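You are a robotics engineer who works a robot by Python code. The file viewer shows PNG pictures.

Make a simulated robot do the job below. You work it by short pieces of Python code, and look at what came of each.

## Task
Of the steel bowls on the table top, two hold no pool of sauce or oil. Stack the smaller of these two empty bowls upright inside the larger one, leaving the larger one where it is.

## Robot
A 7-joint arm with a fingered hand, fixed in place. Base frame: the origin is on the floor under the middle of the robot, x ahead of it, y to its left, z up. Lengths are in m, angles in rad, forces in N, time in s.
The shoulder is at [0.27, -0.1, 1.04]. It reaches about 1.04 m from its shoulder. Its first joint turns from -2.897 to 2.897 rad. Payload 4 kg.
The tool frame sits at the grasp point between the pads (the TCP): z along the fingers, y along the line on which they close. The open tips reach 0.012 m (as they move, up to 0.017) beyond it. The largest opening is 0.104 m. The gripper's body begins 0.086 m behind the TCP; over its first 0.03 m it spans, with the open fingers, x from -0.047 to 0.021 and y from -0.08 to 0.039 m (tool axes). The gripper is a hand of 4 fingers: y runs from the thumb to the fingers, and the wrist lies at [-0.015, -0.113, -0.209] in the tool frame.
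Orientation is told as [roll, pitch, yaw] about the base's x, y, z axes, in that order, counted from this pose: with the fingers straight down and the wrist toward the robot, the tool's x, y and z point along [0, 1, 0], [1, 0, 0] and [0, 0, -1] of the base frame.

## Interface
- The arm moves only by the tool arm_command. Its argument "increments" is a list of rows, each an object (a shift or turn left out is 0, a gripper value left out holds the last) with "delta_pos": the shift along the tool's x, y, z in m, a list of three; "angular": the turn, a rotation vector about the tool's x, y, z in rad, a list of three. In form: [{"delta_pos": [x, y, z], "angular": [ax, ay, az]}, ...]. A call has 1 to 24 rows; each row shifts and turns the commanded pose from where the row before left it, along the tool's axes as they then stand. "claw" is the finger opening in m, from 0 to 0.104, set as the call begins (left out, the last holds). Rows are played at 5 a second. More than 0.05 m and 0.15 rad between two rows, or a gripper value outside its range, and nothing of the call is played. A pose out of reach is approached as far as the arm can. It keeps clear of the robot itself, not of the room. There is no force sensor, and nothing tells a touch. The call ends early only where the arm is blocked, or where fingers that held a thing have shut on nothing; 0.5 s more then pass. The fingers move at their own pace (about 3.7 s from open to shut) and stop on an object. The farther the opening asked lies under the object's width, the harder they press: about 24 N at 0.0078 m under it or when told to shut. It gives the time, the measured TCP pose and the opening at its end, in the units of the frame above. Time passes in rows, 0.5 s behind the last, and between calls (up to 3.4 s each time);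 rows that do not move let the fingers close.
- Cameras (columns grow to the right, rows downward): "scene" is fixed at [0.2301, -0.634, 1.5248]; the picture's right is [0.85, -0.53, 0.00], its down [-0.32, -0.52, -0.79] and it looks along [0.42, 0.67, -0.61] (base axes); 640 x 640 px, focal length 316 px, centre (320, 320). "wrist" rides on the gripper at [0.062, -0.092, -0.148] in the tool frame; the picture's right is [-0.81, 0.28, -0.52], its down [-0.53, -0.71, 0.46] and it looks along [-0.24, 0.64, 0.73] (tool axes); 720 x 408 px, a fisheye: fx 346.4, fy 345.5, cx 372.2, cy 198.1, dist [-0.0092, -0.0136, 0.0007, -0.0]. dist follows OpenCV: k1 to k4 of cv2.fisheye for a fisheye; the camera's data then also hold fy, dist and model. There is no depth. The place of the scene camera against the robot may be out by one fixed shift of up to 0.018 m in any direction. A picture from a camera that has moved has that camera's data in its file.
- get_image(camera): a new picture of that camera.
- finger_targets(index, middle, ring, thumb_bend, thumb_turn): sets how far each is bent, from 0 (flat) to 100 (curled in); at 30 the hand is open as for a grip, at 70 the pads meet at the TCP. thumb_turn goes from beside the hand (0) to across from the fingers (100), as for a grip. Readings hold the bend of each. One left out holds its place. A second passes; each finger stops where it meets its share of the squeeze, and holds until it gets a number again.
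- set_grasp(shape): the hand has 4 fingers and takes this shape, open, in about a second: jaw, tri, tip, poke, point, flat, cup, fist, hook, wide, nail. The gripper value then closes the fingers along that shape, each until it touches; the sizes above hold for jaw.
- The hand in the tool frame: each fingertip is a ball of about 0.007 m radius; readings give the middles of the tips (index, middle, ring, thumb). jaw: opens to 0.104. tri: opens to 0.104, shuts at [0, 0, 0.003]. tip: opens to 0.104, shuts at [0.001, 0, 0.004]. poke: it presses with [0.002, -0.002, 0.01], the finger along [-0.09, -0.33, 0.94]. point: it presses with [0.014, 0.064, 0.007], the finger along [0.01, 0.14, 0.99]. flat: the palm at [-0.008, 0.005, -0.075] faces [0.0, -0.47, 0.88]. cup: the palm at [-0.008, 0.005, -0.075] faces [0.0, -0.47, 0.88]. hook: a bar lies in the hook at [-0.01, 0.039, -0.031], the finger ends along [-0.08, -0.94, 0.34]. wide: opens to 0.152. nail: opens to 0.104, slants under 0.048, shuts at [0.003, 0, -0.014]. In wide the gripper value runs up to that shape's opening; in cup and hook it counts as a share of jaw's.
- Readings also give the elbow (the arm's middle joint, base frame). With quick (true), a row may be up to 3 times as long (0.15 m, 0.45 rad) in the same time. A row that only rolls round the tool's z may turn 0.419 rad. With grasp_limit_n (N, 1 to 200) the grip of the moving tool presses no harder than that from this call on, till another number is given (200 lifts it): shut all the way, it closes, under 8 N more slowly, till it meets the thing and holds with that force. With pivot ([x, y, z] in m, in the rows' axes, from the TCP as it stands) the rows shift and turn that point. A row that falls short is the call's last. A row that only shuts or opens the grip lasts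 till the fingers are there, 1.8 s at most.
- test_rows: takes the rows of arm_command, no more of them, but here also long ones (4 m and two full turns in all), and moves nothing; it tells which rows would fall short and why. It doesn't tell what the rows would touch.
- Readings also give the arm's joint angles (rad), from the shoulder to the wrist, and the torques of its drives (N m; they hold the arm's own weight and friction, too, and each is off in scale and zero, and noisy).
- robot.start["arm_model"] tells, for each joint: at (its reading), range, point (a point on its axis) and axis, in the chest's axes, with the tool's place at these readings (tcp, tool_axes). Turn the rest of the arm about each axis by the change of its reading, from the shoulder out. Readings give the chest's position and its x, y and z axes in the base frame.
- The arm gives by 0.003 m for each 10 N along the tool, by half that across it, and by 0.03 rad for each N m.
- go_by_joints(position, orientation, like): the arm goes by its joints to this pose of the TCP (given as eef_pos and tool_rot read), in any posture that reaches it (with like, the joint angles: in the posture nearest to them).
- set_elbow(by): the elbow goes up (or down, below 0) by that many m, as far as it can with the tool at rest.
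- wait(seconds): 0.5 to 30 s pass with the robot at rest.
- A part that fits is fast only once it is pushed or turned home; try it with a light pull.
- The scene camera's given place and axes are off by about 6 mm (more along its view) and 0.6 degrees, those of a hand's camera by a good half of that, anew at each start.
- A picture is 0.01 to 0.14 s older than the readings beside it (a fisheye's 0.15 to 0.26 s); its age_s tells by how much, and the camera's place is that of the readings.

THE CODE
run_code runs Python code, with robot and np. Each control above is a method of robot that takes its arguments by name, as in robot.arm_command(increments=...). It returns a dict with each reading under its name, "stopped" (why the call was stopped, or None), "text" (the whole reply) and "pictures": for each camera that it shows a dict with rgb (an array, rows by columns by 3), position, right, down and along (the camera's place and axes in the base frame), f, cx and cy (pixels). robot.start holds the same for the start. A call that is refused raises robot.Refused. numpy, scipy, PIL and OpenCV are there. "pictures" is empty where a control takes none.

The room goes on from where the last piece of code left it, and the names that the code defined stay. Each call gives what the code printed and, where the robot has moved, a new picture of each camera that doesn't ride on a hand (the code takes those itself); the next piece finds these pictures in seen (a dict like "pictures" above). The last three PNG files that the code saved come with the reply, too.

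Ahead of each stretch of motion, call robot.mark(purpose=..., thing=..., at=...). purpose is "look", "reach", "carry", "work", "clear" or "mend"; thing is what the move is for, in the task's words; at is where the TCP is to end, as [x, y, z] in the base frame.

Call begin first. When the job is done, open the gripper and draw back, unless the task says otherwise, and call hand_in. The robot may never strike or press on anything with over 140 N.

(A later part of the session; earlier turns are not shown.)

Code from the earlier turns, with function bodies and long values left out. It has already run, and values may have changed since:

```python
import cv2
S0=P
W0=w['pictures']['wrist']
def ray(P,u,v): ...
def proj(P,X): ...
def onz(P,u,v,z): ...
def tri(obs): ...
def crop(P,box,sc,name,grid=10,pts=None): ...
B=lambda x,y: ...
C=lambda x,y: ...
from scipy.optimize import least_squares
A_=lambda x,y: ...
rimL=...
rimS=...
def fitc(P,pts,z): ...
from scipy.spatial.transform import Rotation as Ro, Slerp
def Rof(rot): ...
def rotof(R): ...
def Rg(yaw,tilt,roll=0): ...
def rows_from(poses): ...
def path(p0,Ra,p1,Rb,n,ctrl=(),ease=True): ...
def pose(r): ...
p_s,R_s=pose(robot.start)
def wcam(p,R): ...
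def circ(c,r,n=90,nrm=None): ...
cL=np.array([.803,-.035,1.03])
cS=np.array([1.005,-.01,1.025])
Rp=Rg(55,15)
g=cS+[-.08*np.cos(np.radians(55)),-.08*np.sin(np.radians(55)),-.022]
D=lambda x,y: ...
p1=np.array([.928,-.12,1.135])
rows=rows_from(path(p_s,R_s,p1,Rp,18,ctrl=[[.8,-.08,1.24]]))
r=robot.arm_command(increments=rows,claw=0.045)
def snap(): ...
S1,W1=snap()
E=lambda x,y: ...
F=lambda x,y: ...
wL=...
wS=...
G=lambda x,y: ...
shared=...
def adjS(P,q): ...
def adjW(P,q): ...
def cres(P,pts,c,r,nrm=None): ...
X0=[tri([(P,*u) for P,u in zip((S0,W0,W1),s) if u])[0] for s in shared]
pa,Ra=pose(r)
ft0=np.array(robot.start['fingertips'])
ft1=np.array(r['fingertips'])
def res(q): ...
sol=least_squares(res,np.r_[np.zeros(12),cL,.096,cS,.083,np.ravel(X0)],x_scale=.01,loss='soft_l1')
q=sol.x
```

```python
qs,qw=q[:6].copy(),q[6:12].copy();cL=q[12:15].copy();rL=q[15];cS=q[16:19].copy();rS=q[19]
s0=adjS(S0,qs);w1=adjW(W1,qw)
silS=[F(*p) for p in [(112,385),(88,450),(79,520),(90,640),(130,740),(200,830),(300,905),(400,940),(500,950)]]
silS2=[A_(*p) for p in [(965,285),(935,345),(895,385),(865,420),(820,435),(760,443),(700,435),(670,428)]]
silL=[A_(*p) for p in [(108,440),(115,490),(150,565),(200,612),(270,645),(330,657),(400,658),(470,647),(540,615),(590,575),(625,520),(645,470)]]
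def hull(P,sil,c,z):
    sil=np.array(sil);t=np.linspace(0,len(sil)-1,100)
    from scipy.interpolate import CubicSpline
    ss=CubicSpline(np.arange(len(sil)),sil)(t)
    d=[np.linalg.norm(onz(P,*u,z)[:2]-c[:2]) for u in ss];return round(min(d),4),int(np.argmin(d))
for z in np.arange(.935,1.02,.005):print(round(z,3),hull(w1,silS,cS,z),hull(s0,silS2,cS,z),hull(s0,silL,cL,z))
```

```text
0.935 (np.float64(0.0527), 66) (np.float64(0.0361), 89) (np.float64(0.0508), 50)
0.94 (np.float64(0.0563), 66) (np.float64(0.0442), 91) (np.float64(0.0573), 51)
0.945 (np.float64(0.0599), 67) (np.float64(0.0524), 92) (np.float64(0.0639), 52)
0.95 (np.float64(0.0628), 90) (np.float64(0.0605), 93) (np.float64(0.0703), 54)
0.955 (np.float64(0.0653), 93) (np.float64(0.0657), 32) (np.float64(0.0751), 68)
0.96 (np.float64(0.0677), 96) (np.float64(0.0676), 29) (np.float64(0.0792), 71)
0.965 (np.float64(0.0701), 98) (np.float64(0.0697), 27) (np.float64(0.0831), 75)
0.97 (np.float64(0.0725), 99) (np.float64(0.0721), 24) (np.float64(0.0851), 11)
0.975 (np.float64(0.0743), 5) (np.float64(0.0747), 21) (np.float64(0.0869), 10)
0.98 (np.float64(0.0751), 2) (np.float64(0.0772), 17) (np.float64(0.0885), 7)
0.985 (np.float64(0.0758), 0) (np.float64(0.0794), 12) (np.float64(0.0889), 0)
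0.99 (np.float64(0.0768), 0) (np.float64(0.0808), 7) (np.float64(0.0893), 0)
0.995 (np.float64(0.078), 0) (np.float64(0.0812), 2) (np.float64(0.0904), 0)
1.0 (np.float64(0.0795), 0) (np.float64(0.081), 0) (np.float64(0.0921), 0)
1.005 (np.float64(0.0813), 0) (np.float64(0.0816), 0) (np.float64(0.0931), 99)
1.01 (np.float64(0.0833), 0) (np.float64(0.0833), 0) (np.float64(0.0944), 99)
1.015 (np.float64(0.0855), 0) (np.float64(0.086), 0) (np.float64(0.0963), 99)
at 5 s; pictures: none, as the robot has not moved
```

```python
u=np.array([np.cos(np.radians(55)),np.sin(np.radians(55)),0])
g=cS-.078*u+.004*Rp[:,0]+[0,0,-.02];print(g)
rows=rows_from(path(p1,Rp,g,Rp,9,ctrl=[g-.012*u+[0,0,.075]]))
robot.mark(purpose='reach',thing='smaller empty steel bowl',at=g.tolist())
r2=robot.arm_command(increments=rows);print(r2['text'])
S2,W2=snap();w2=adjW(W2,qw)
crop(W2,(0,0,720,408),2,'a.png',40,np.vstack([proj(w2,circ(cS,rS)),proj(w2,circ(cL,rL))]))
crop(S2,(330,200,510,350),6,'b.png',20)
```

```text
[ 0.9773 -0.0786  0.9983]
clock: 6.9
eef_pos: [0.9776, -0.0794, 0.9997]
tool_rot: [0.004, -0.262, 0.962]
grip_width: 0.0445
shape: jaw
bend: [53.0, 53.0, 53.0, 52.0, 100.0]
fingertips: [[0.006, 0.0296, 0.0044], [-0.0112, 0.029, 0.0046], [-0.0266, 0.0298, -0.0002], [-0.0001, -0.0305, 0.0023]]
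joint angles: [-2.257, -1.154, -1.751, 1.473, -0.564, 0.67, -0.749]
joint torques: [0.14, 26.03, 10.53, -4.65, 0.38, -0.82, 0.04]
elbow: [0.5511, -0.3778, 1.2036]
joints allow a turn about the tool's z of: [0.873, -1.571]
chest position: [0.2754, -0.0013, 1.0392]
chest axes: [[1.0, 0.0, -0.0045], [0.0, 1.0, 0.001], [0.0045, -0.001, 1.0]]
at 7 s; pictures: scene, a.png, b.png
```

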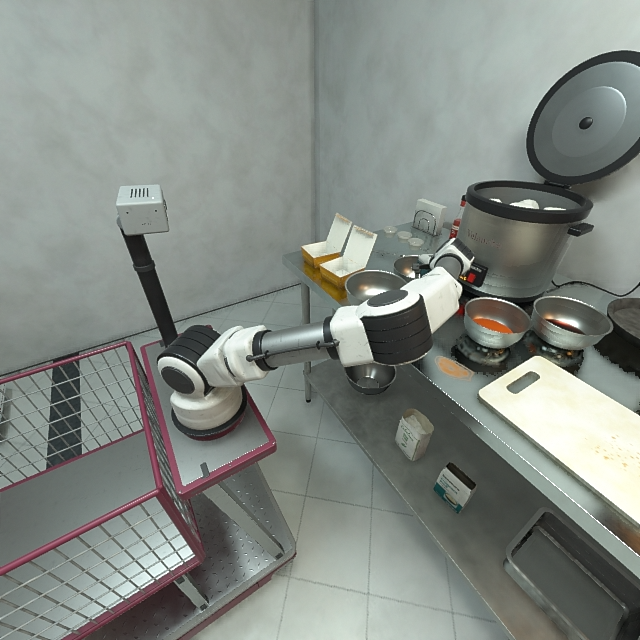

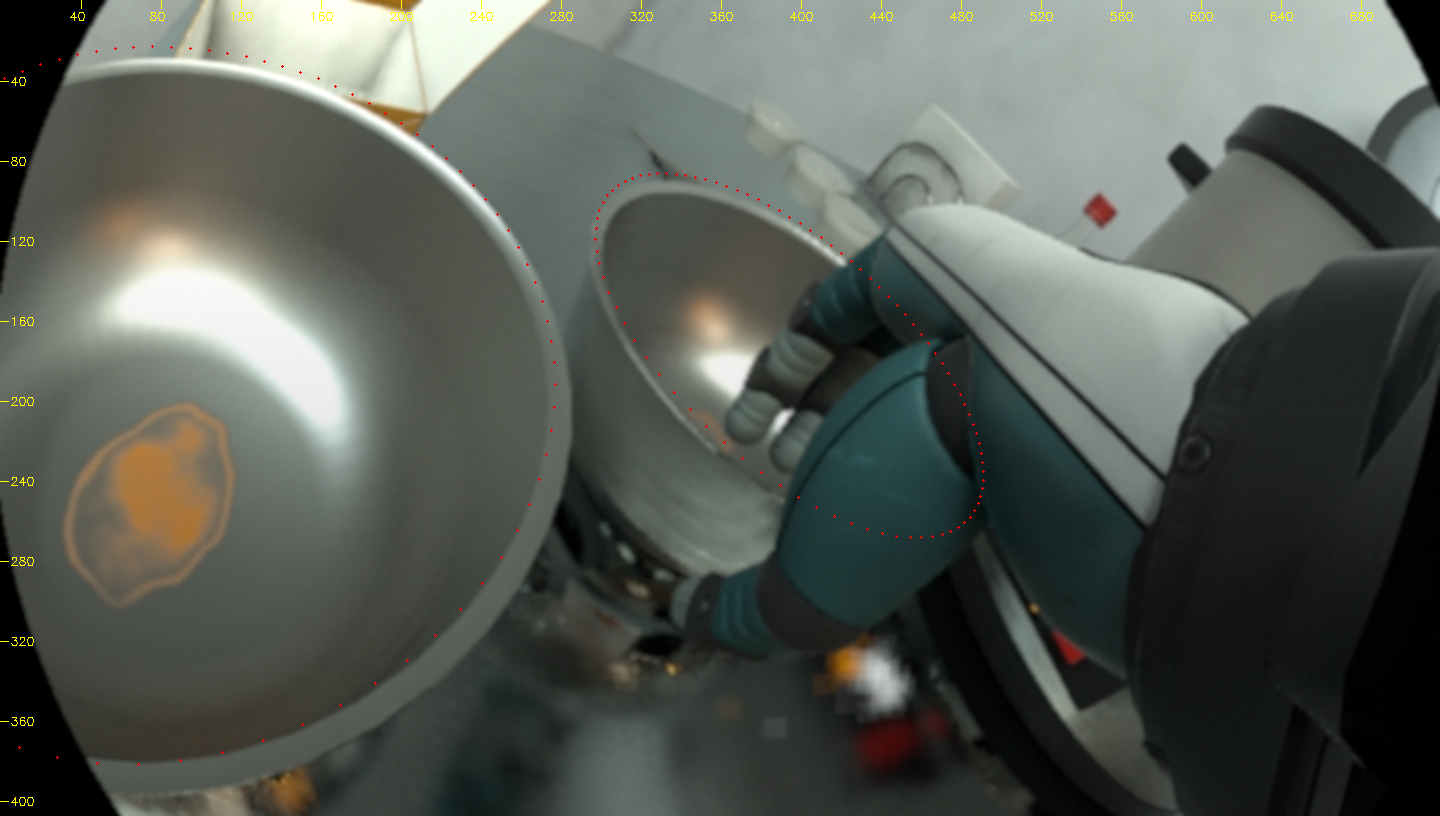

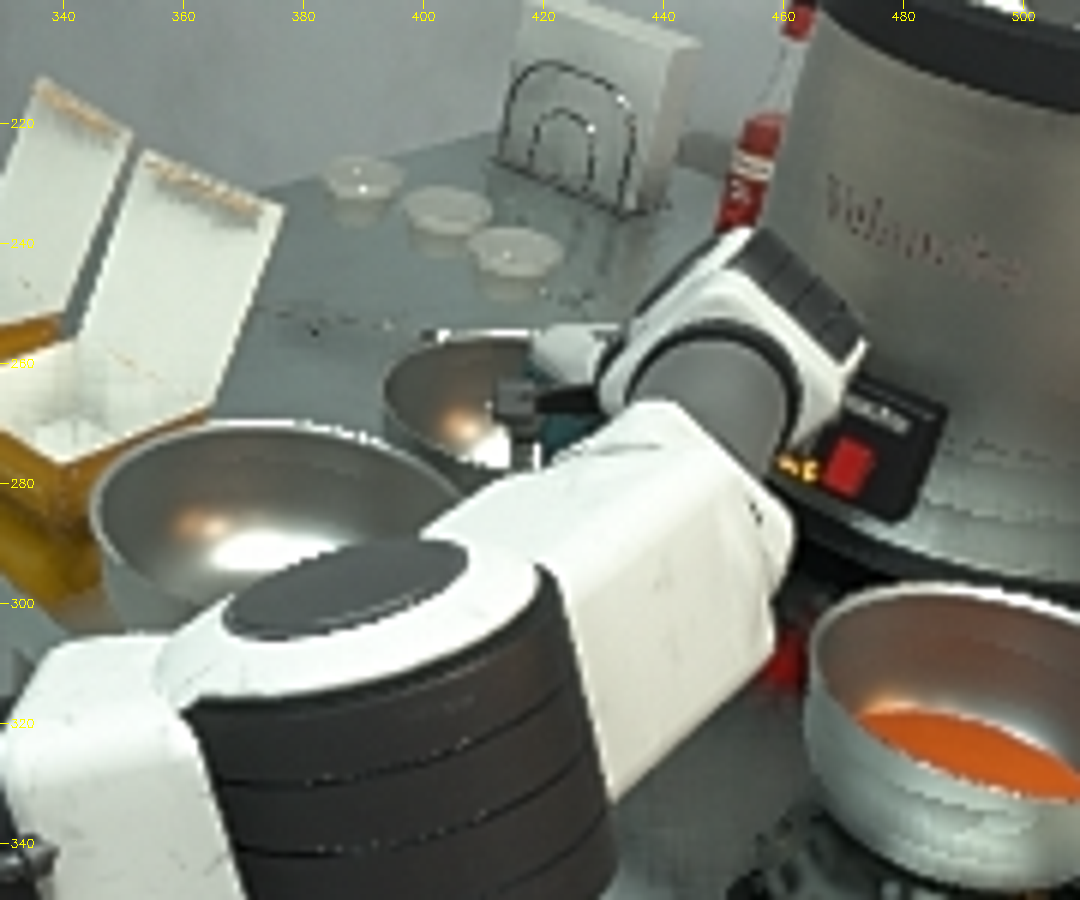

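```python
wL2=[C(*p) for p in [(80,74),(170,66),(260,78),(350,112),(430,161),(495,225),(540,305),(561,400),(553,490),(515,570),(450,645),(370,706),(280,750),(190,774),(120,778)]]
wS2=[C(*p) for p in [(597,250),(608,210),(640,189),(690,188),(740,202),(790,227),(835,259),(605,300),(630,352),(670,406),(715,450),(770,492)]]
def res2(q):
    w=adjW(W2,q[6:12]);return np.r_[res(q),cres(w,wL2,q[12:15],q[15])/1.2,cres(w,wS2,q[16:19],q[19])/1]
sol2=least_squares(res2,sol.x,x_scale=.01,loss='soft_l1');q=sol2.x
print(q[:6],q[6:12],q[12:16],q[16:20],q[20:23]);print(np.round(sol2.fun,1))
qs,qw=q[:6].copy(),q[6:12].copy();cL=q[12:15].copy();rL=q[15];cS=q[16:19].copy();rS=q[19]
w1,w2,s0=adjW(W1,qw),adjW(W2,qw),adjS(S0,qs)
print('large floor',tri([(w1,*E(452,743)),(w2,*C(119,604))]),tri([(w1,*E(502,491)),(w2,*C(186,406))]))
pb,Rb=pose(r2);d=cS-pb;print(d@u,d@Rp[:,0],d[2])
crop(W2,(270,70,510,350),4,'a.png',20,np.vstack([proj(w2,circ(cS,rS)),proj(w2,circ(cL,rL)),proj(w2,pb+np.array(r2['fingertips'])@Rb.T)]))
```

```text
[-0.0026 -0.012  -0.007  -0.0007 -0.0071 -0.0099] [-0.      0.0017 -0.005  -0.012   0.0008 -0.0076] [ 0.8255 -0.0367  1.0112  0.0986] [ 1.0323 -0.0136  1.0109  0.0859] [0.743  0.4461 0.933 ]
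[-0.3 -1.2 -0.7 -0.1 -0.9 -1.2 -0.   0.6 -1.7 -2.4  0.2 -1.5 -1.7 -0.9
  0.4  0.7  0.6  0.8  1.   0.6  0.1 -1.  -0.6 -0.7 -0.4  0.3  0.3 -1.2
  0.5  2.3  2.5  0.2 -0.2  0.3 -0.1 -0.3  0.3 -0.2 -0.2 -0.7 -2.  -1.2
 -0.6 -0.5 -0.3  0.4 -0.4  0.5 -1.2 -1.4 -0.4 -0.  -0.2 -0.  -0.9 -1.5
 -0.7  0.4  0.2  0.5  0.5  0.1  0.   0.   0.7  0.3 -0.3 -0.2  0.2  0.5
  0.8  0.9  0.   0.2  0.6 -0.2 -0.2  0.6  0.1  0.9  0.  -0.2 -0.2 -0.2
  0.7  0.5 -0.  -0.3 -0.3 -0.1  0.7 -0.6 -0.2  0.5  0.1 -0.1  0.1 -0.3
 -0.1  0.1  0.  -0.5  0.1 -0.2 -0.2  0.3  0.3 -0.9 -0.2  0.3  0.8 -0.6
 -0.1 -0.5 -0.7  0.2 -0.6 -1.7  0.   0.3 -0.1 -0.5 -0.1  0.1 -0.2  0.4
  0.3 -0.6 -0.2  0.2 -0.5 -0.2  0.5 -1.  -0.4  0.7 -0.2  0.6  0.2 -0.3
  1.   0.3  0.5  0.2 -1.3 -1.7 -1.6 -1.9 -0.8  0.2  0.5  1.5  3.1  2.
 -0.1 -1.  -0.9  0.4  1.5 -0.6 -0.5 -0.5 -0.4  0.3  0.8  0.8  0.4  0.6
  0.5 -0.3 -0.9]
large floor (array([ 0.8129, -0.0759,  0.9304]), [array([-0. ,  0.3]), array([ 0.1, -0.6])]) (array([ 0.83  , -0.007 ,  0.9294]), [array([-0.1,  0.2]), array([ 0.2, -0.3])])
0.08529147346431472 -0.007066736760465887 0.011227077404484476
at 7 s; pictures: a.png
```

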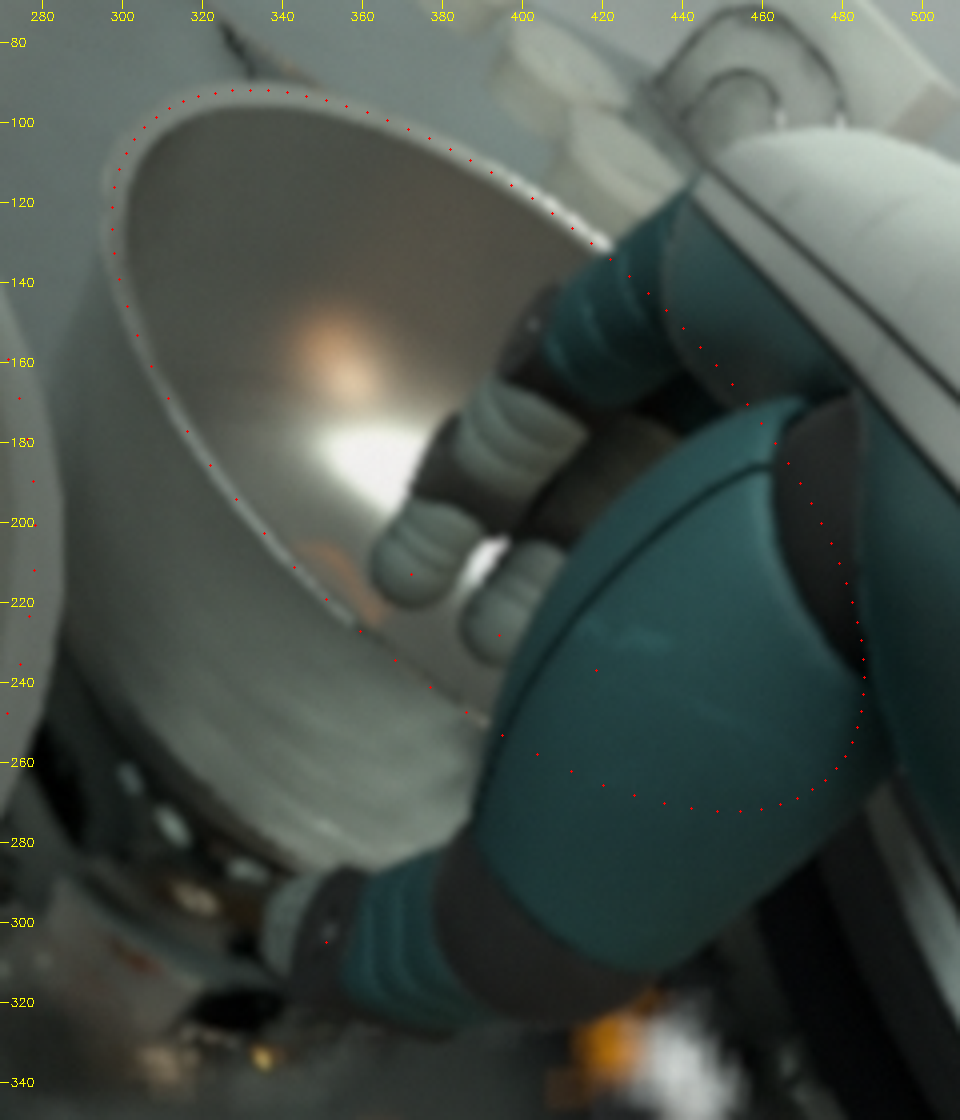

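```python
o=robot.get_image(camera='wrist');W2b=o['pictures']['wrist'];print(o['text']);print(W2b['position'],W2['position'],W2b['along'],W2['along'])
g1=cv2.cvtColor(W2['rgb'],cv2.COLOR_RGB2GRAY);g2=cv2.cvtColor(W2b['rgb'],cv2.COLOR_RGB2GRAY)
pts=np.float32([[60,300],[93,203],[212,58],[550,105],[328,82],[440,335]]).reshape(-1,1,2)
n,_,_=cv2.calcOpticalFlowPyrLK(g1,g2,pts,None);print((n-pts).reshape(-1,2))
for W,rr in((W0,robot.start),(W1,r),(W2,r2)):
    p_,R_=pose(rr);print(R_.T@(W['position']-p_),R_.T@W['along'])
N=len(sol2.x)
def res3(q):
    global W0,W1,W2
    sv=W0,W1,W2;e=q[N:].reshape(3,6)
    W0,W1,W2=[adjS(W,x) for W,x in zip(sv,e)]
    try:o=res2(q[:N])
    finally:W0,W1,W2=sv
    return np.r_[o,(e/[.0015,.0015,.0015,.003,.003,.003]).ravel()]
sol3=least_squares(res3,np.r_[sol2.x,np.zeros(18)],x_scale=.01,loss='soft_l1');q=sol3.x
print(q[:6],q[6:12],q[12:16],q[16:20],q[20:23]);print(q[N:].reshape(3,6));print(np.round(sol3.fun,1))
```

```text
taken
[ 0.8536 -0.1484  1.1198] [ 0.8536 -0.1484  1.1198] [ 0.6613  0.5268 -0.534 ] [ 0.6613  0.5268 -0.534 ]
[[ 29.5958   5.649 ]
 [-19.2161   7.2   ]
 [  0.4664   0.2717]
 [ -0.0518   0.0534]
 [ -0.1798  -0.2942]
 [  0.0053  -0.4341]]
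[ 0.0623 -0.091  -0.149 ] [-0.2445  0.6435  0.7253]
[ 0.0633 -0.093  -0.1479] [-0.2447  0.6448  0.7241]
[ 0.0629 -0.0921 -0.1488] [-0.2441  0.6444  0.7247]
[ 0.0067 -0.0091 -0.0038 -0.003  -0.0038 -0.0051] [ 0.0005  0.0023 -0.0005 -0.0041 -0.0058 -0.    ] [ 0.8273 -0.0368  1.015   0.0964] [ 1.0288 -0.0148  1.0148  0.0841] [0.7444 0.4496 0.935 ]
[[-0.0003  0.0003 -0.0004  0.0001  0.0008  0.0008]
 [ 0.0017 -0.0006 -0.0012 -0.002  -0.0004 -0.0005]
 [-0.0008  0.      0.0021  0.0015  0.0017 -0.0001]]
[ 0.7 -0.9 -0.4 -0.4 -0.5 -0.6  0.2  0.8 -0.2 -0.8 -1.2 -0.  -0.4 -0.1
  0.7  0.8  0.5  0.7  0.9  0.5  0.2 -0.6 -0.2 -0.2  0.1  0.9  1.1 -0.2
 -0.4  1.4  1.7 -0.3 -0.5  0.1 -0.3 -0.5  0.2 -0.3 -0.  -0.3 -1.2 -0.2
  0.4  0.3  0.2  0.4 -0.8 -0.3 -0.9 -0.9 -0.   0.3  0.   0.2 -0.6 -1.1
 -0.6  0.3  0.1  0.3  0.4  0.   0.1 -0.5  0.3 -0.  -0.5 -0.3 -0.   0.2
  0.4  0.4 -0.5 -0.2  0.3 -0.5 -0.4  0.5 -0.1  0.2  0.   0.1  0.2 -0.1
  0.5  0.2 -0.1 -0.1 -0.2 -0.1  0.3 -0.5 -0.2  0.6  0.2 -0.1  0.2 -0.5
 -0.1  0.2  0.1 -0.3  0.2 -0.4 -0.3  0.3  0.2 -0.5 -0.1  0.2  0.4 -0.4
 -0.  -0.5 -0.5  0.2 -0.5 -1.3  0.   0.3  0.   0.2  0.  -0.1 -0.1  0.2
 -0.1  0.3  0.3 -0.2 -0.5 -0.2  0.1 -0.1  0.   0.3 -0.2  0.4  0.2 -0.2
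 -0.1  1.1  0.5 -0.   0.2 -0.2 -0.3 -0.9 -0.4  0.1 -0.1  0.7  2.4  1.5
 -0.4 -1.2 -1.1 -0.   0.9 -0.5 -0.   0.2  0.1  0.4  0.5  0.1  0.4  0.8
  0.8  0.1 -0.4 -0.2  0.2 -0.2  0.   0.3  0.3  1.1 -0.4 -0.8 -0.7 -0.1
 -0.2 -0.5  0.   1.4  0.5  0.6 -0. ]
at 7 s; pictures: none, as the robot has not moved
```

```python
qs,qw=q[:6].copy(),q[6:12].copy();cL=q[12:15].copy();rL=q[15];cS=q[16:19].copy();rS=q[19]
g2=g+.004*u+[0,0,-.007]
robot.mark(purpose='reach',thing='smaller empty steel bowl',at=g2.tolist())
Z={'delta_pos':[0,0,0]}
r3=robot.arm_command(increments=rows_from(path(g,Rp,g2,Rp,3))+[Z]*7,claw=0.0);print(r3['text'])
S3,W3=snap();w3=adjW(W3,qw)
crop(W3,(0,0,720,408),2,'a.png',40,np.vstack([proj(w3,circ(cS,rS)),proj(w3,circ(cL,rL))]))
```

```text
clock: 9.4
eef_pos: [0.978, -0.0748, 0.9917]
tool_rot: [0.004, -0.262, 0.962]
grip_width: 0.0003
shape: jaw
bend: [71.0, 71.0, 71.0, 69.0, 100.0]
fingertips: [[0.0058, 0.0049, 0.0021], [-0.0107, 0.0035, 0.004], [-0.0278, 0.006, -0.0004], [0.0006, -0.0085, 0.0013]]
joint angles: [-2.265, -1.161, -1.759, 1.477, -0.571, 0.654, -0.747]
joint torques: [0.47, 27.03, 10.86, -4.4, 0.45, -0.89, 0.11]
elbow: [0.5536, -0.3753, 1.2021]
joints allow a turn about the tool's z of: [0.873, -1.571]
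chest position: [0.2753, -0.0013, 1.0393]
chest axes: [[1.0, 0.0, -0.0045], [0.0, 1.0, 0.001], [0.0045, -0.001, 1.0]]
at 9 s; pictures: scene, a.png
```

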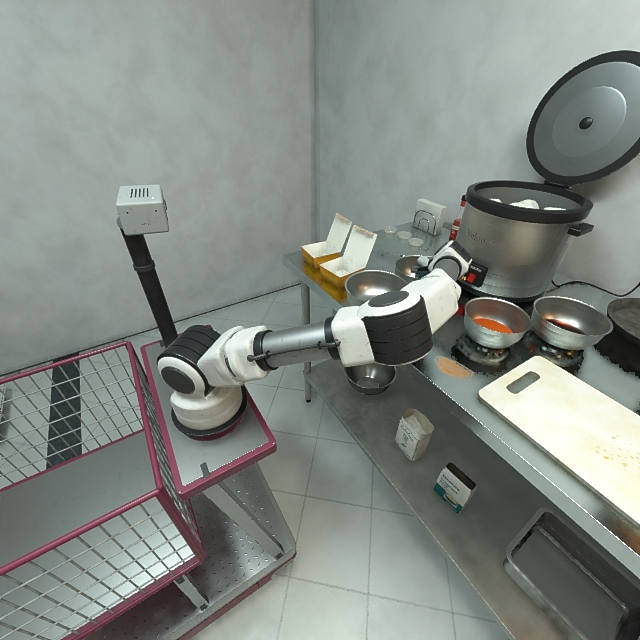

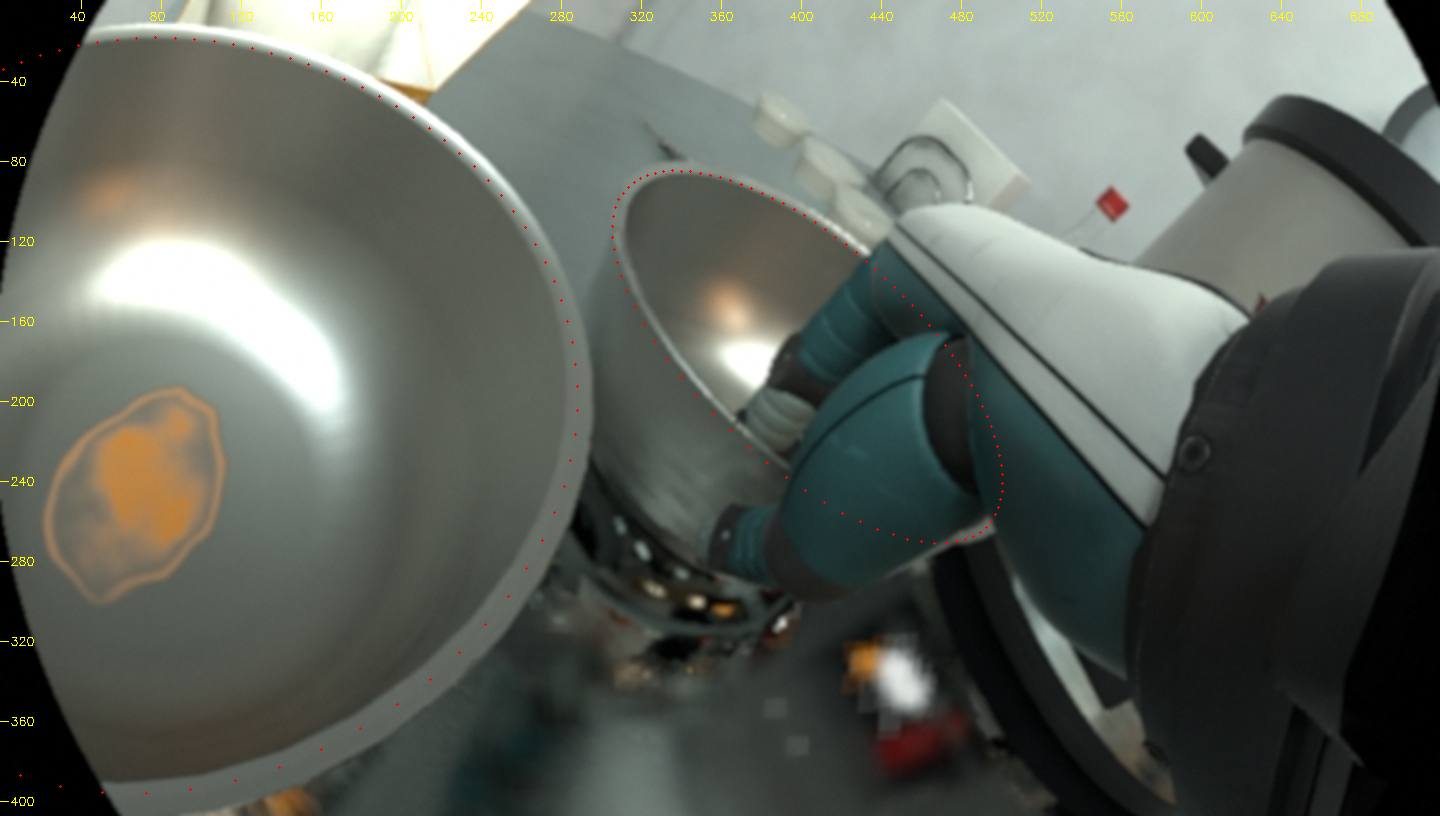

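```python
robot.mark(purpose='carry',thing='smaller empty steel bowl',at=(g2+cL-cS+[0,0,.005]).tolist())
p4=g2+[-.008,0,.115]
r4=robot.arm_command(increments=rows_from(path(g2,Rp,p4,Rp,10,ctrl=[g2+[0,0,.045]])));print(r4['text'])
S4,W4=snap();w4=adjW(W4,qw)
crop(W4,(0,0,720,408),2,'a.png',40,np.vstack([proj(w3,circ(cS,rS)),proj(w4,circ(cL,rL))]))
crop(S4,(330,180,510,330),6,'b.png',20)
```

```text
clock: 11.8
eef_pos: [0.9718, -0.0761, 1.1069]
tool_rot: [0.004, -0.26, 0.962]
grip_width: 0.0003
shape: jaw
bend: [70.0, 71.0, 71.0, 69.0, 100.0]
fingertips: [[0.0051, 0.0058, 0.0042], [-0.0119, 0.0017, 0.0038], [-0.0282, 0.0037, -0.0009], [0.0014, -0.007, 0.0023]]
joint angles: [-2.264, -1.037, -1.66, 1.363, -0.501, 0.829, -0.698]
joint torques: [0.2, 25.57, 10.35, -5.72, 0.68, -0.9, 0.04]
elbow: [0.5333, -0.3579, 1.2511]
joints allow a turn about the tool's z of: [1.92, -1.222]
chest position: [0.2754, -0.0012, 1.0392]
chest axes: [[1.0, 0.0, -0.0045], [0.0, 1.0, 0.001], [0.0045, -0.001, 1.0]]
at 12 s; pictures: scene, a.png, b.png
```

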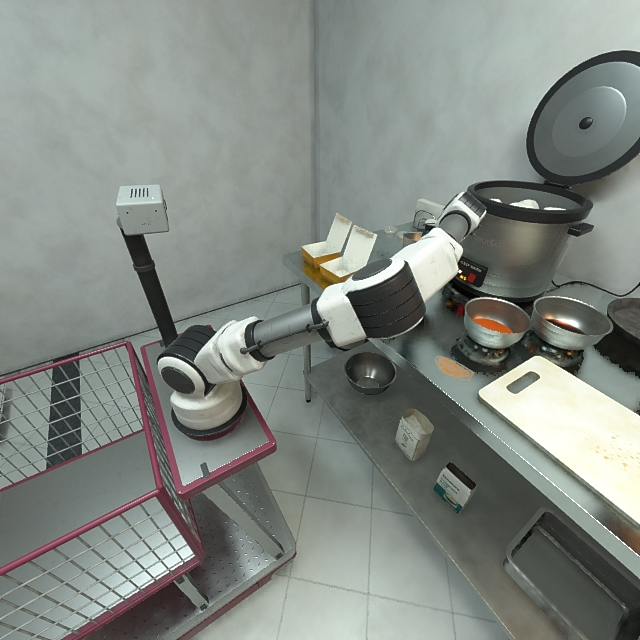

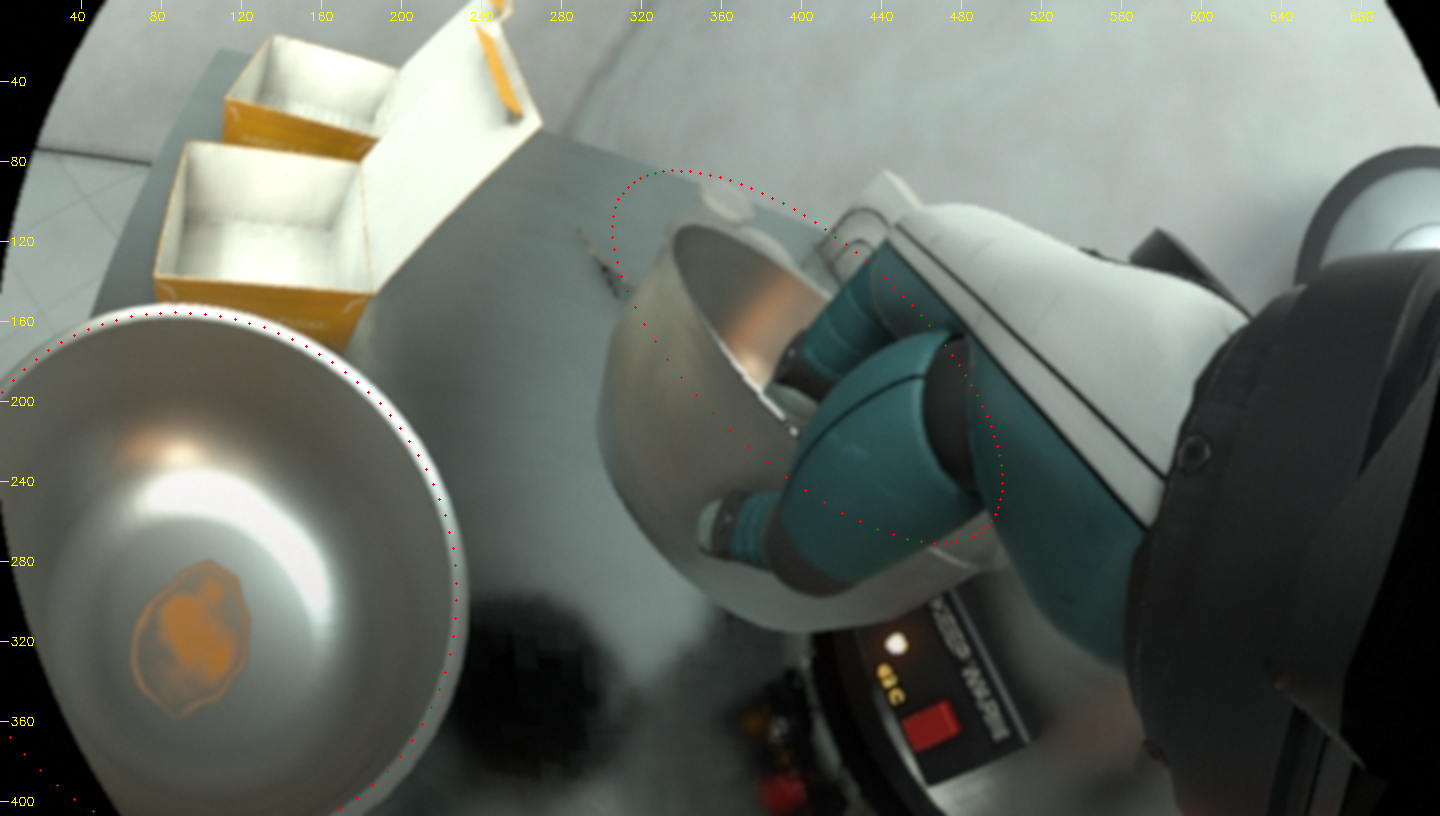

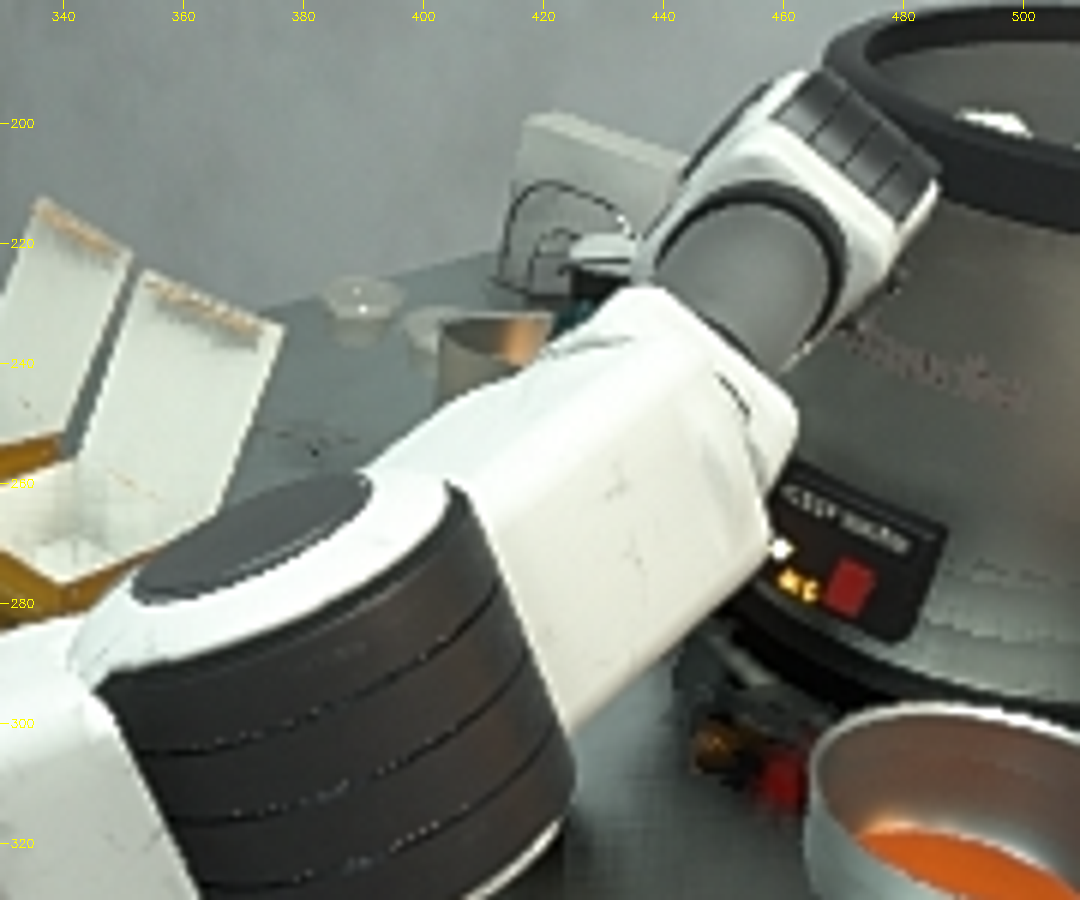

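```python
W4b=robot.get_image(camera='wrist')['pictures']['wrist']
crop(W4b,(285,90,525,330),5,'a.png',20)
```

```text
at 12 s; pictures: a.png
```

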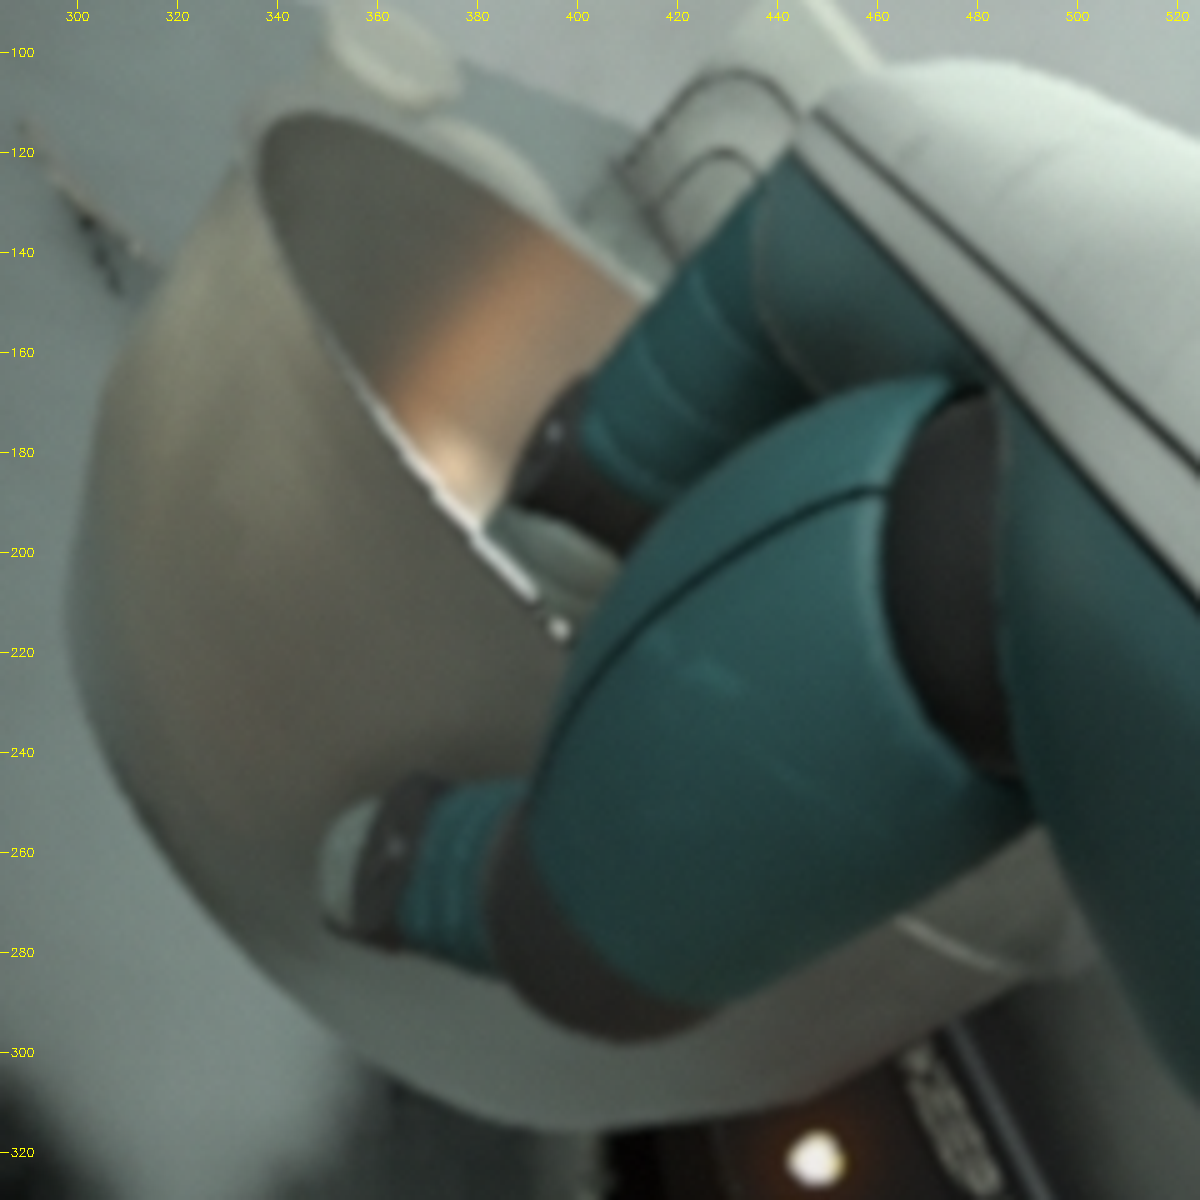

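```python
H=lambda x,y:(285+x/5-.5,90+y/5-.5)
wS4=[H(*p) for p in [(248,160),(260,115),(300,100),(370,115),(450,160),(540,218),(640,292),(268,235),(305,310),(365,405),(440,495),(520,585),(560,628),(905,925),(960,955),(1020,972),(1065,965),(1078,925)]]
def fitheld(P,pts,c0,n0=(0,0)):
    f=least_squares(lambda x:cres(P,pts,x[:3],rS,[x[3],x[4],1]),np.r_[c0,n0],x_scale=[.01]*3+[.1]*2)
    n=np.r_[f.x[3:],1];return f.x[:3],n/np.linalg.norm(n),f.fun
p4m,R4=pose(r4)
c4,n4,e=fitheld(w4,wS4,cS+[-.008,0,.095],(.15,.2));print(c4,n4,np.degrees(np.arccos(n4[2])),np.degrees(np.arctan2(n4[1],n4[0])),np.round(e,1))
ct=R4.T@(c4-p4m);nt=R4.T@n4;print(ct,nt,'depth',ct@nt,'radius',np.linalg.norm(ct-(ct@nt)*nt))
prof=[(0,.0865),(.003,.082),(.02,.0795),(.035,.077),(.05,.072),(.06,.066),(.07,.056),(.077,.04)]
def bowlpts(c,n):return np.vstack([circ(c-d*n,r_,60,n) for d,r_ in prof])
X=bowlpts(c4,n4);print(X.min(0),X.max(0))
crop(W4b,(285,90,525,330),5,'a.png',20,proj(w4,X))
crop(S4,(330,180,510,330),6,'b.png',20,proj(adjS(S4,qs),circ(c4,rS,90,n4)))
```

```text
[ 1.0402 -0.026   1.1171] [0.1873 0.0982 0.9774] 12.20600374946241 27.662178016216465 [-0.  -0.2 -0.1  0.3 -0.5 -0.1  0.9  0.3  0.5  0.8 -0.2 -0.7 -0.8 -0.1
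  0.2  0.1  0.5 -0.7]
[-0.0275  0.0802  0.0107] [-0.0939  0.4326 -0.8967] depth 0.027674347820357766 radius 0.08082336538973517
[ 0.9553 -0.1121  1.0334] [1.1252 0.0601 1.1353]
at 12 s; pictures: a.png, b.png
```

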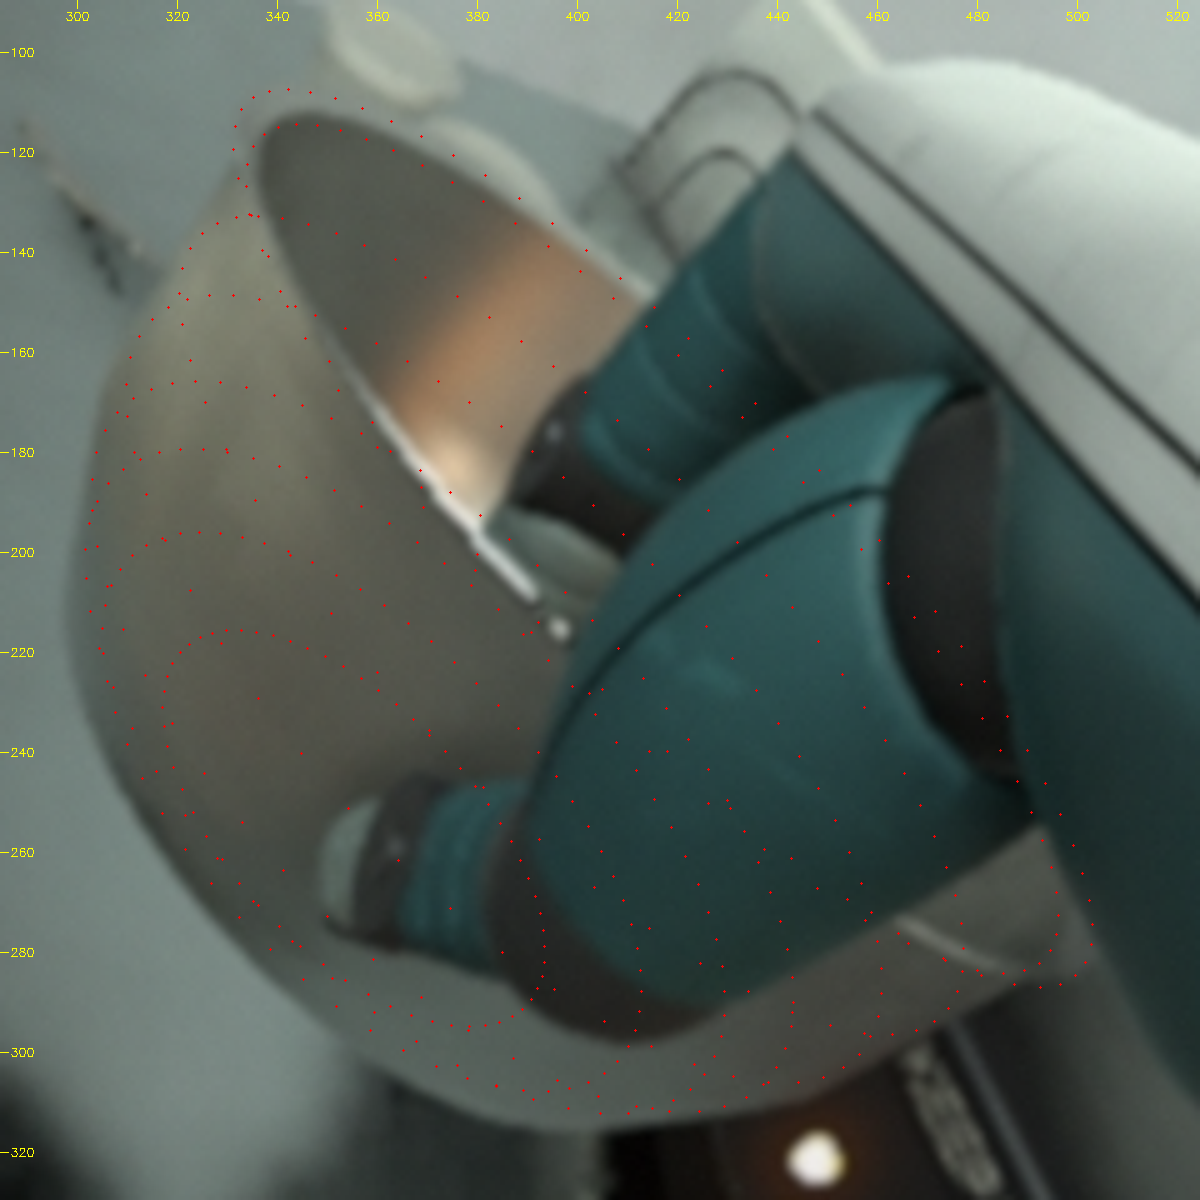

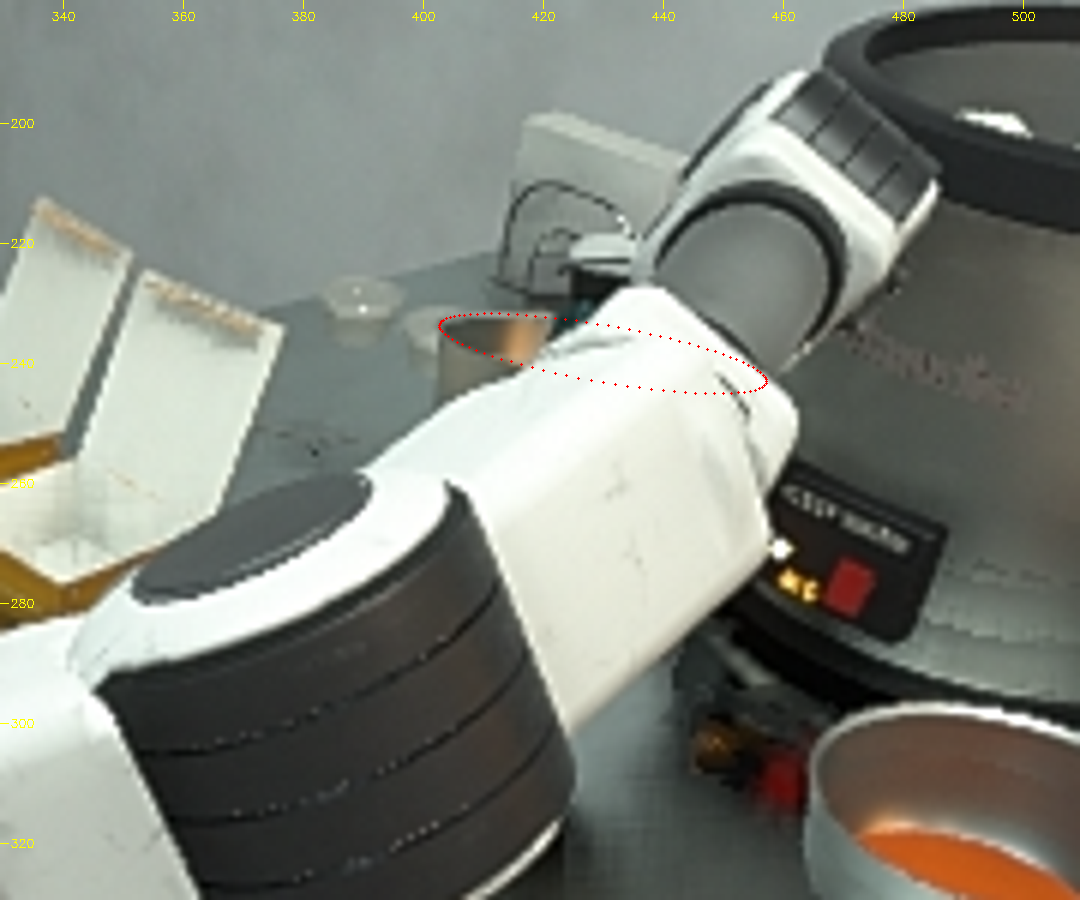

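```python
def along_ray(P,px,X,L):
    d=ray(P,*px);o=P['position'];b=(X-o)@d;h=np.sqrt(max(L*L-(np.linalg.norm(X-o)**2-b*b),0));return o+d*(b-h)
tip=p4m+R4@np.array([.001,-.0075,.002]);ip=along_ray(w4,(365,262),tip,.021);mcp=along_ray(w4,(410,268),ip,.033)
TH=np.array([R4.T@(x-p4m) for x in(tip,ip,mcp)]);print(TH,proj(w4,tip))
th=np.vstack([np.linspace(TH[0],TH[1],8),np.linspace(TH[1],TH[2],8)]);thr=np.r_[np.linspace(.0075,.009,8),np.linspace(.009,.0108,8)]
# outer profile of held bowl from silhouette
sil=[H(*p) for p in [(232,180),(165,290),(110,380),(82,500),(68,610),(85,720),(150,840),(240,950),(340,1040),(450,1105),(570,1131),(700,1124),(820,1100),(920,1045),(1000,992)]]
from scipy.interpolate import CubicSpline
ss=CubicSpline(np.arange(len(sil)),np.array(sil))(np.linspace(0,len(sil)-1,200));Ds=np.array([ray(w4,*x) for x in ss])
for d in np.arange(.01,.091,.005):
    c=c4-d*n4;t=((c-w4['position'])@n4)/(Ds@n4);rr=np.linalg.norm(w4['position']+Ds*t[:,None]-c,axis=1);print(round(d,3),rr[:100].min().round(4),rr[100:].min().round(4))
```

```text
[[ 0.001  -0.0075  0.002 ]
 [ 0.0086 -0.0147 -0.0162]
 [ 0.0019 -0.0253 -0.0467]] [[363.6282 268.2669]]
0.01 0.0808 0.0818
0.015 0.0797 0.0814
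0.02 0.0789 0.0812
0.025 0.0784 0.081
0.03 0.0781 0.0807
0.035 0.0778 0.08
0.04 0.0769 0.0786
0.045 0.0751 0.0765
0.05 0.0728 0.0741
0.055 0.0703 0.0716
0.06 0.0678 0.0689
0.065 0.0651 0.066
0.07 0.0611 0.0611
0.075 0.0539 0.0539
0.08 0.0467 0.0468
0.085 0.0395 0.0396
0.09 0.0324 0.0325
at 12 s; pictures: none, as the robot has not moved
```

```python
from scipy.optimize import minimize
prof=[(0,.0865),(.003,.0825),(.02,.0803),(.035,.0785),(.05,.0735),(.06,.0683),(.07,.060),(.075,.0535),(.079,.045)]
inn=np.array([(.099,0),(.094,0),(.0915,-.02),(.089,-.035),(.0835,-.05),(.077,-.06),(.067,-.07),(.059,-.075),(.05,-.078),(0,-.078)])
def sd(X):
    Q=np.c_[np.linalg.norm(X[:,:2]-cL[:2],axis=1),X[:,2]-cL[2]];best=np.full(len(Q),9.)
    for a,b in zip(inn[:-1],inn[1:]):
        t=np.clip((Q-a)@(b-a)/((b-a)@(b-a)),0,1);best=np.minimum(best,np.linalg.norm(Q-a-t[:,None]*(b-a),axis=1))
    return best*np.sign(Q[:,1]-np.interp(Q[:,0],inn[::-1,0],inn[::-1,1]))
Bt=(bowlpts(c4,n4)-p4m)@R4;comt=ct-.047*nt
def align(a,b):
    v=np.cross(a,b);return Ro.from_rotvec(v/np.linalg.norm(v)*np.arccos(a@b))
for tilt in(25,15,8,0,-8):
  for bt in (0,4,8,12):
    Rq=Rg(55,tilt);n=Rq@nt;a=align(n,np.array([0,0,1.]));ang=a.magnitude()
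    if np.radians(bt)>ang+.01:continue
    M=Ro.from_rotvec(a.as_rotvec()*(1-np.radians(bt)/ang)).as_matrix()@Rq
    x0=cL-M@ct+[0,0,.04]
    f=minimize(lambda x:x[2],x0*100,constraints=[{'type':'ineq','fun':lambda x:100*np.r_[sd(x/100+Bt@M.T),sd(x/100+th@Rq.T)-thr-.002]}],method='SLSQP')
    x=f.x/100;print(tilt,bt,x,'rimc',x+M@ct-cL,'com drop',round((x+M@comt)[2]-(cL[2]+.001-.047),4))
```

```text
25 0 [ 0.7749 -0.0772  1.0158] rimc [0.0122 0.0082 0.0285] com drop 0.0275
25 4 [ 0.7746 -0.0773  1.016 ] rimc [0.0136 0.0072 0.0261] com drop 0.0252
15 0 [ 0.7741 -0.077   1.0116] rimc [0.0118 0.0078 0.0243] com drop 0.0233
15 4 [ 0.773  -0.0777  1.0129] rimc [0.0122 0.008  0.02  ] com drop 0.0191
15 8 [ 0.7724 -0.0781  1.0136] rimc [0.0129 0.0082 0.0148] com drop 0.0143
15 12 [ 0.7662 -0.0815  1.0206] rimc [0.0075 0.0052 0.016 ] com drop 0.016
8 0 [ 0.7735 -0.0769  1.0084] rimc [0.0116 0.0075 0.0211] com drop 0.0201
8 4 [ 0.7725 -0.0777  1.01  ] rimc [0.0119 0.0078 0.017 ] com drop 0.0161
8 8 [ 0.7717 -0.0772  1.0133] rimc [0.0121 0.0092 0.0144] com drop 0.0139
8 12 [ 0.7659 -0.0814  1.0194] rimc [0.0071 0.0055 0.0146] com drop 0.0147
0 0 [ 0.7728 -0.0768  1.0042] rimc [0.0112 0.0071 0.0168] com drop 0.0158
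0 4 [ 0.7719 -0.0776  1.0061] rimc [0.0115 0.0075 0.0131] com drop 0.0122
0 8 [ 0.7716 -0.0771  1.0132] rimc [0.0122 0.0089 0.0145] com drop 0.0139
0 12 [ 0.7655 -0.0811  1.0178] rimc [0.0068 0.0056 0.0132] com drop 0.0132
-8 0 [ 0.7718 -0.0769  0.9983] rimc [0.0104 0.0066 0.011 ] com drop 0.01
-8 4 [ 0.771  -0.0774  1.0017] rimc [0.0109 0.0074 0.0087] com drop 0.0079
-8 8 [ 0.7714 -0.0768  1.0131] rimc [0.0122 0.009  0.0144] com drop 0.0139
-8 12 [ 0.7652 -0.0809  1.0163] rimc [0.0067 0.0055 0.0118] com drop 0.0118
at 12 s; pictures: none, as the robot has not moved
```

```python
def bestpose(Bt,ct,nt,Rref,m=.002):
    comt=ct-.047*nt
    Rx=lambda x:Ro.from_rotvec([x[3]/10,x[4]/10,0]).as_matrix()@Rref
    f=minimize(lambda x:x[2]+100*(Rx(x)@comt)[2],np.r_[100*(cL-Rref@ct+[0,0,.04]),0,0],constraints=[{'type':'ineq','fun':lambda x:100*np.r_[sd(x[:3]/100+Bt@Rx(x).T),sd(x[:3]/100+th@Rx(x).T)-thr-m]}],method='SLSQP')
    p,R=f.x[:3]/100,Rx(f.x);print(p,np.degrees(rotof(R)),'n',R@nt,'rimc',p+R@ct-cL,'settle',f.fun/100-(cL[2]-.046));return p,R
pe,Re=bestpose(Bt,ct,nt,Rp)
p5=pe+[-.006,-.004,.08]
poses=path(p4,Rp,p5,Re,14,ctrl=[p4+[-.03,0,.035],p5+[.005,0,.06]])
for p,R in poses:
    X=p+Bt@R.T;ring=circ(cL,rL,120);print(p,round(np.linalg.norm(X[:,None]-ring[None],axis=2).min(),3),X[:,1].max().round(3))
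rows=rows_from(poses);t=robot.test_rows(increments=rows)['text'];print(t)
if 'every row' in t:
    r5=robot.arm_command(increments=rows);print(r5['text'])
    S5,W5=snap();w5=adjW(W5,qw);p5m,R5=pose(r5)
    crop(W5,(0,0,720,408),2,'a.png',40,np.vstack([proj(w5,circ(p5m+R5@ct,rS,90,R5@nt)),proj(w5,circ(cL,rL))]))
    crop(S5,(300,200,480,350),6,'b.png',20)
```

```text
[ 0.7656 -0.0816  1.0204] [ -1.1631 -10.6011  55.2579] n [0.2103 0.1704 0.9627] rimc [0.0071 0.0056 0.0102] settle 0.010970208540564408
[ 0.9716 -0.0753  1.1063] 0.063 0.061
[ 0.968  -0.0753  1.1099] 0.062 0.061
[ 0.9608 -0.0755  1.115 ] 0.061 0.061
[ 0.9489 -0.0759  1.121 ] 0.058 0.06
[ 0.9317 -0.0767  1.1271] 0.055 0.059
[ 0.9096 -0.0777  1.1327] 0.053 0.058
[ 0.8838 -0.079   1.1369] 0.051 0.057
[ 0.8562 -0.0805  1.139 ] 0.047 0.056
[ 0.8294 -0.0819  1.1386] 0.043 0.054
[ 0.8055 -0.0832  1.1356] 0.044 0.053
[ 0.7863 -0.0843  1.13  ] 0.047 0.052
[ 0.7727 -0.085   1.1225] 0.049 0.051
[ 0.7645 -0.0854  1.1142] 0.048 0.05
[ 0.7608 -0.0856  1.1064] 0.045 0.05
[ 0.7596 -0.0856  1.1004] 0.04 0.05
every row is in reach
fingertips at the last pose, as now bent (base frame): [[0.759, -0.078, 1.098], [0.771, -0.091, 1.097], [0.784, -0.1, 1.103], [0.755, -0.091, 1.097]]
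clock: 15.1
eef_pos: [0.7602, -0.0862, 1.1019]
tool_rot: [-0.018, -0.184, 0.966]
grip_width: 0.0003
shape: jaw
bend: [70.0, 71.0, 71.0, 69.0, 100.0]
fingertips: [[0.0051, 0.0058, 0.0042], [-0.0119, 0.0017, 0.0038], [-0.0267, 0.0041, -0.0016], [-0.0005, -0.0071, 0.002]]
joint angles: [-1.712, -0.853, -1.377, 2.032, -0.436, 0.642, -0.592]
joint torques: [1.02, 15.58, 9.24, -6.83, 0.52, -1.05, 0.12]
elbow: [0.3519, -0.4037, 1.3242]
joints allow a turn about the tool's z of: [1.047, -2.793]
chest position: [0.2751, -0.0013, 1.0393]
chest axes: [[1.0, 0.0, -0.0043], [0.0, 1.0, 0.0011], [0.0043, -0.0011, 1.0]]
at 15 s; pictures: scene, a.png, b.png
```

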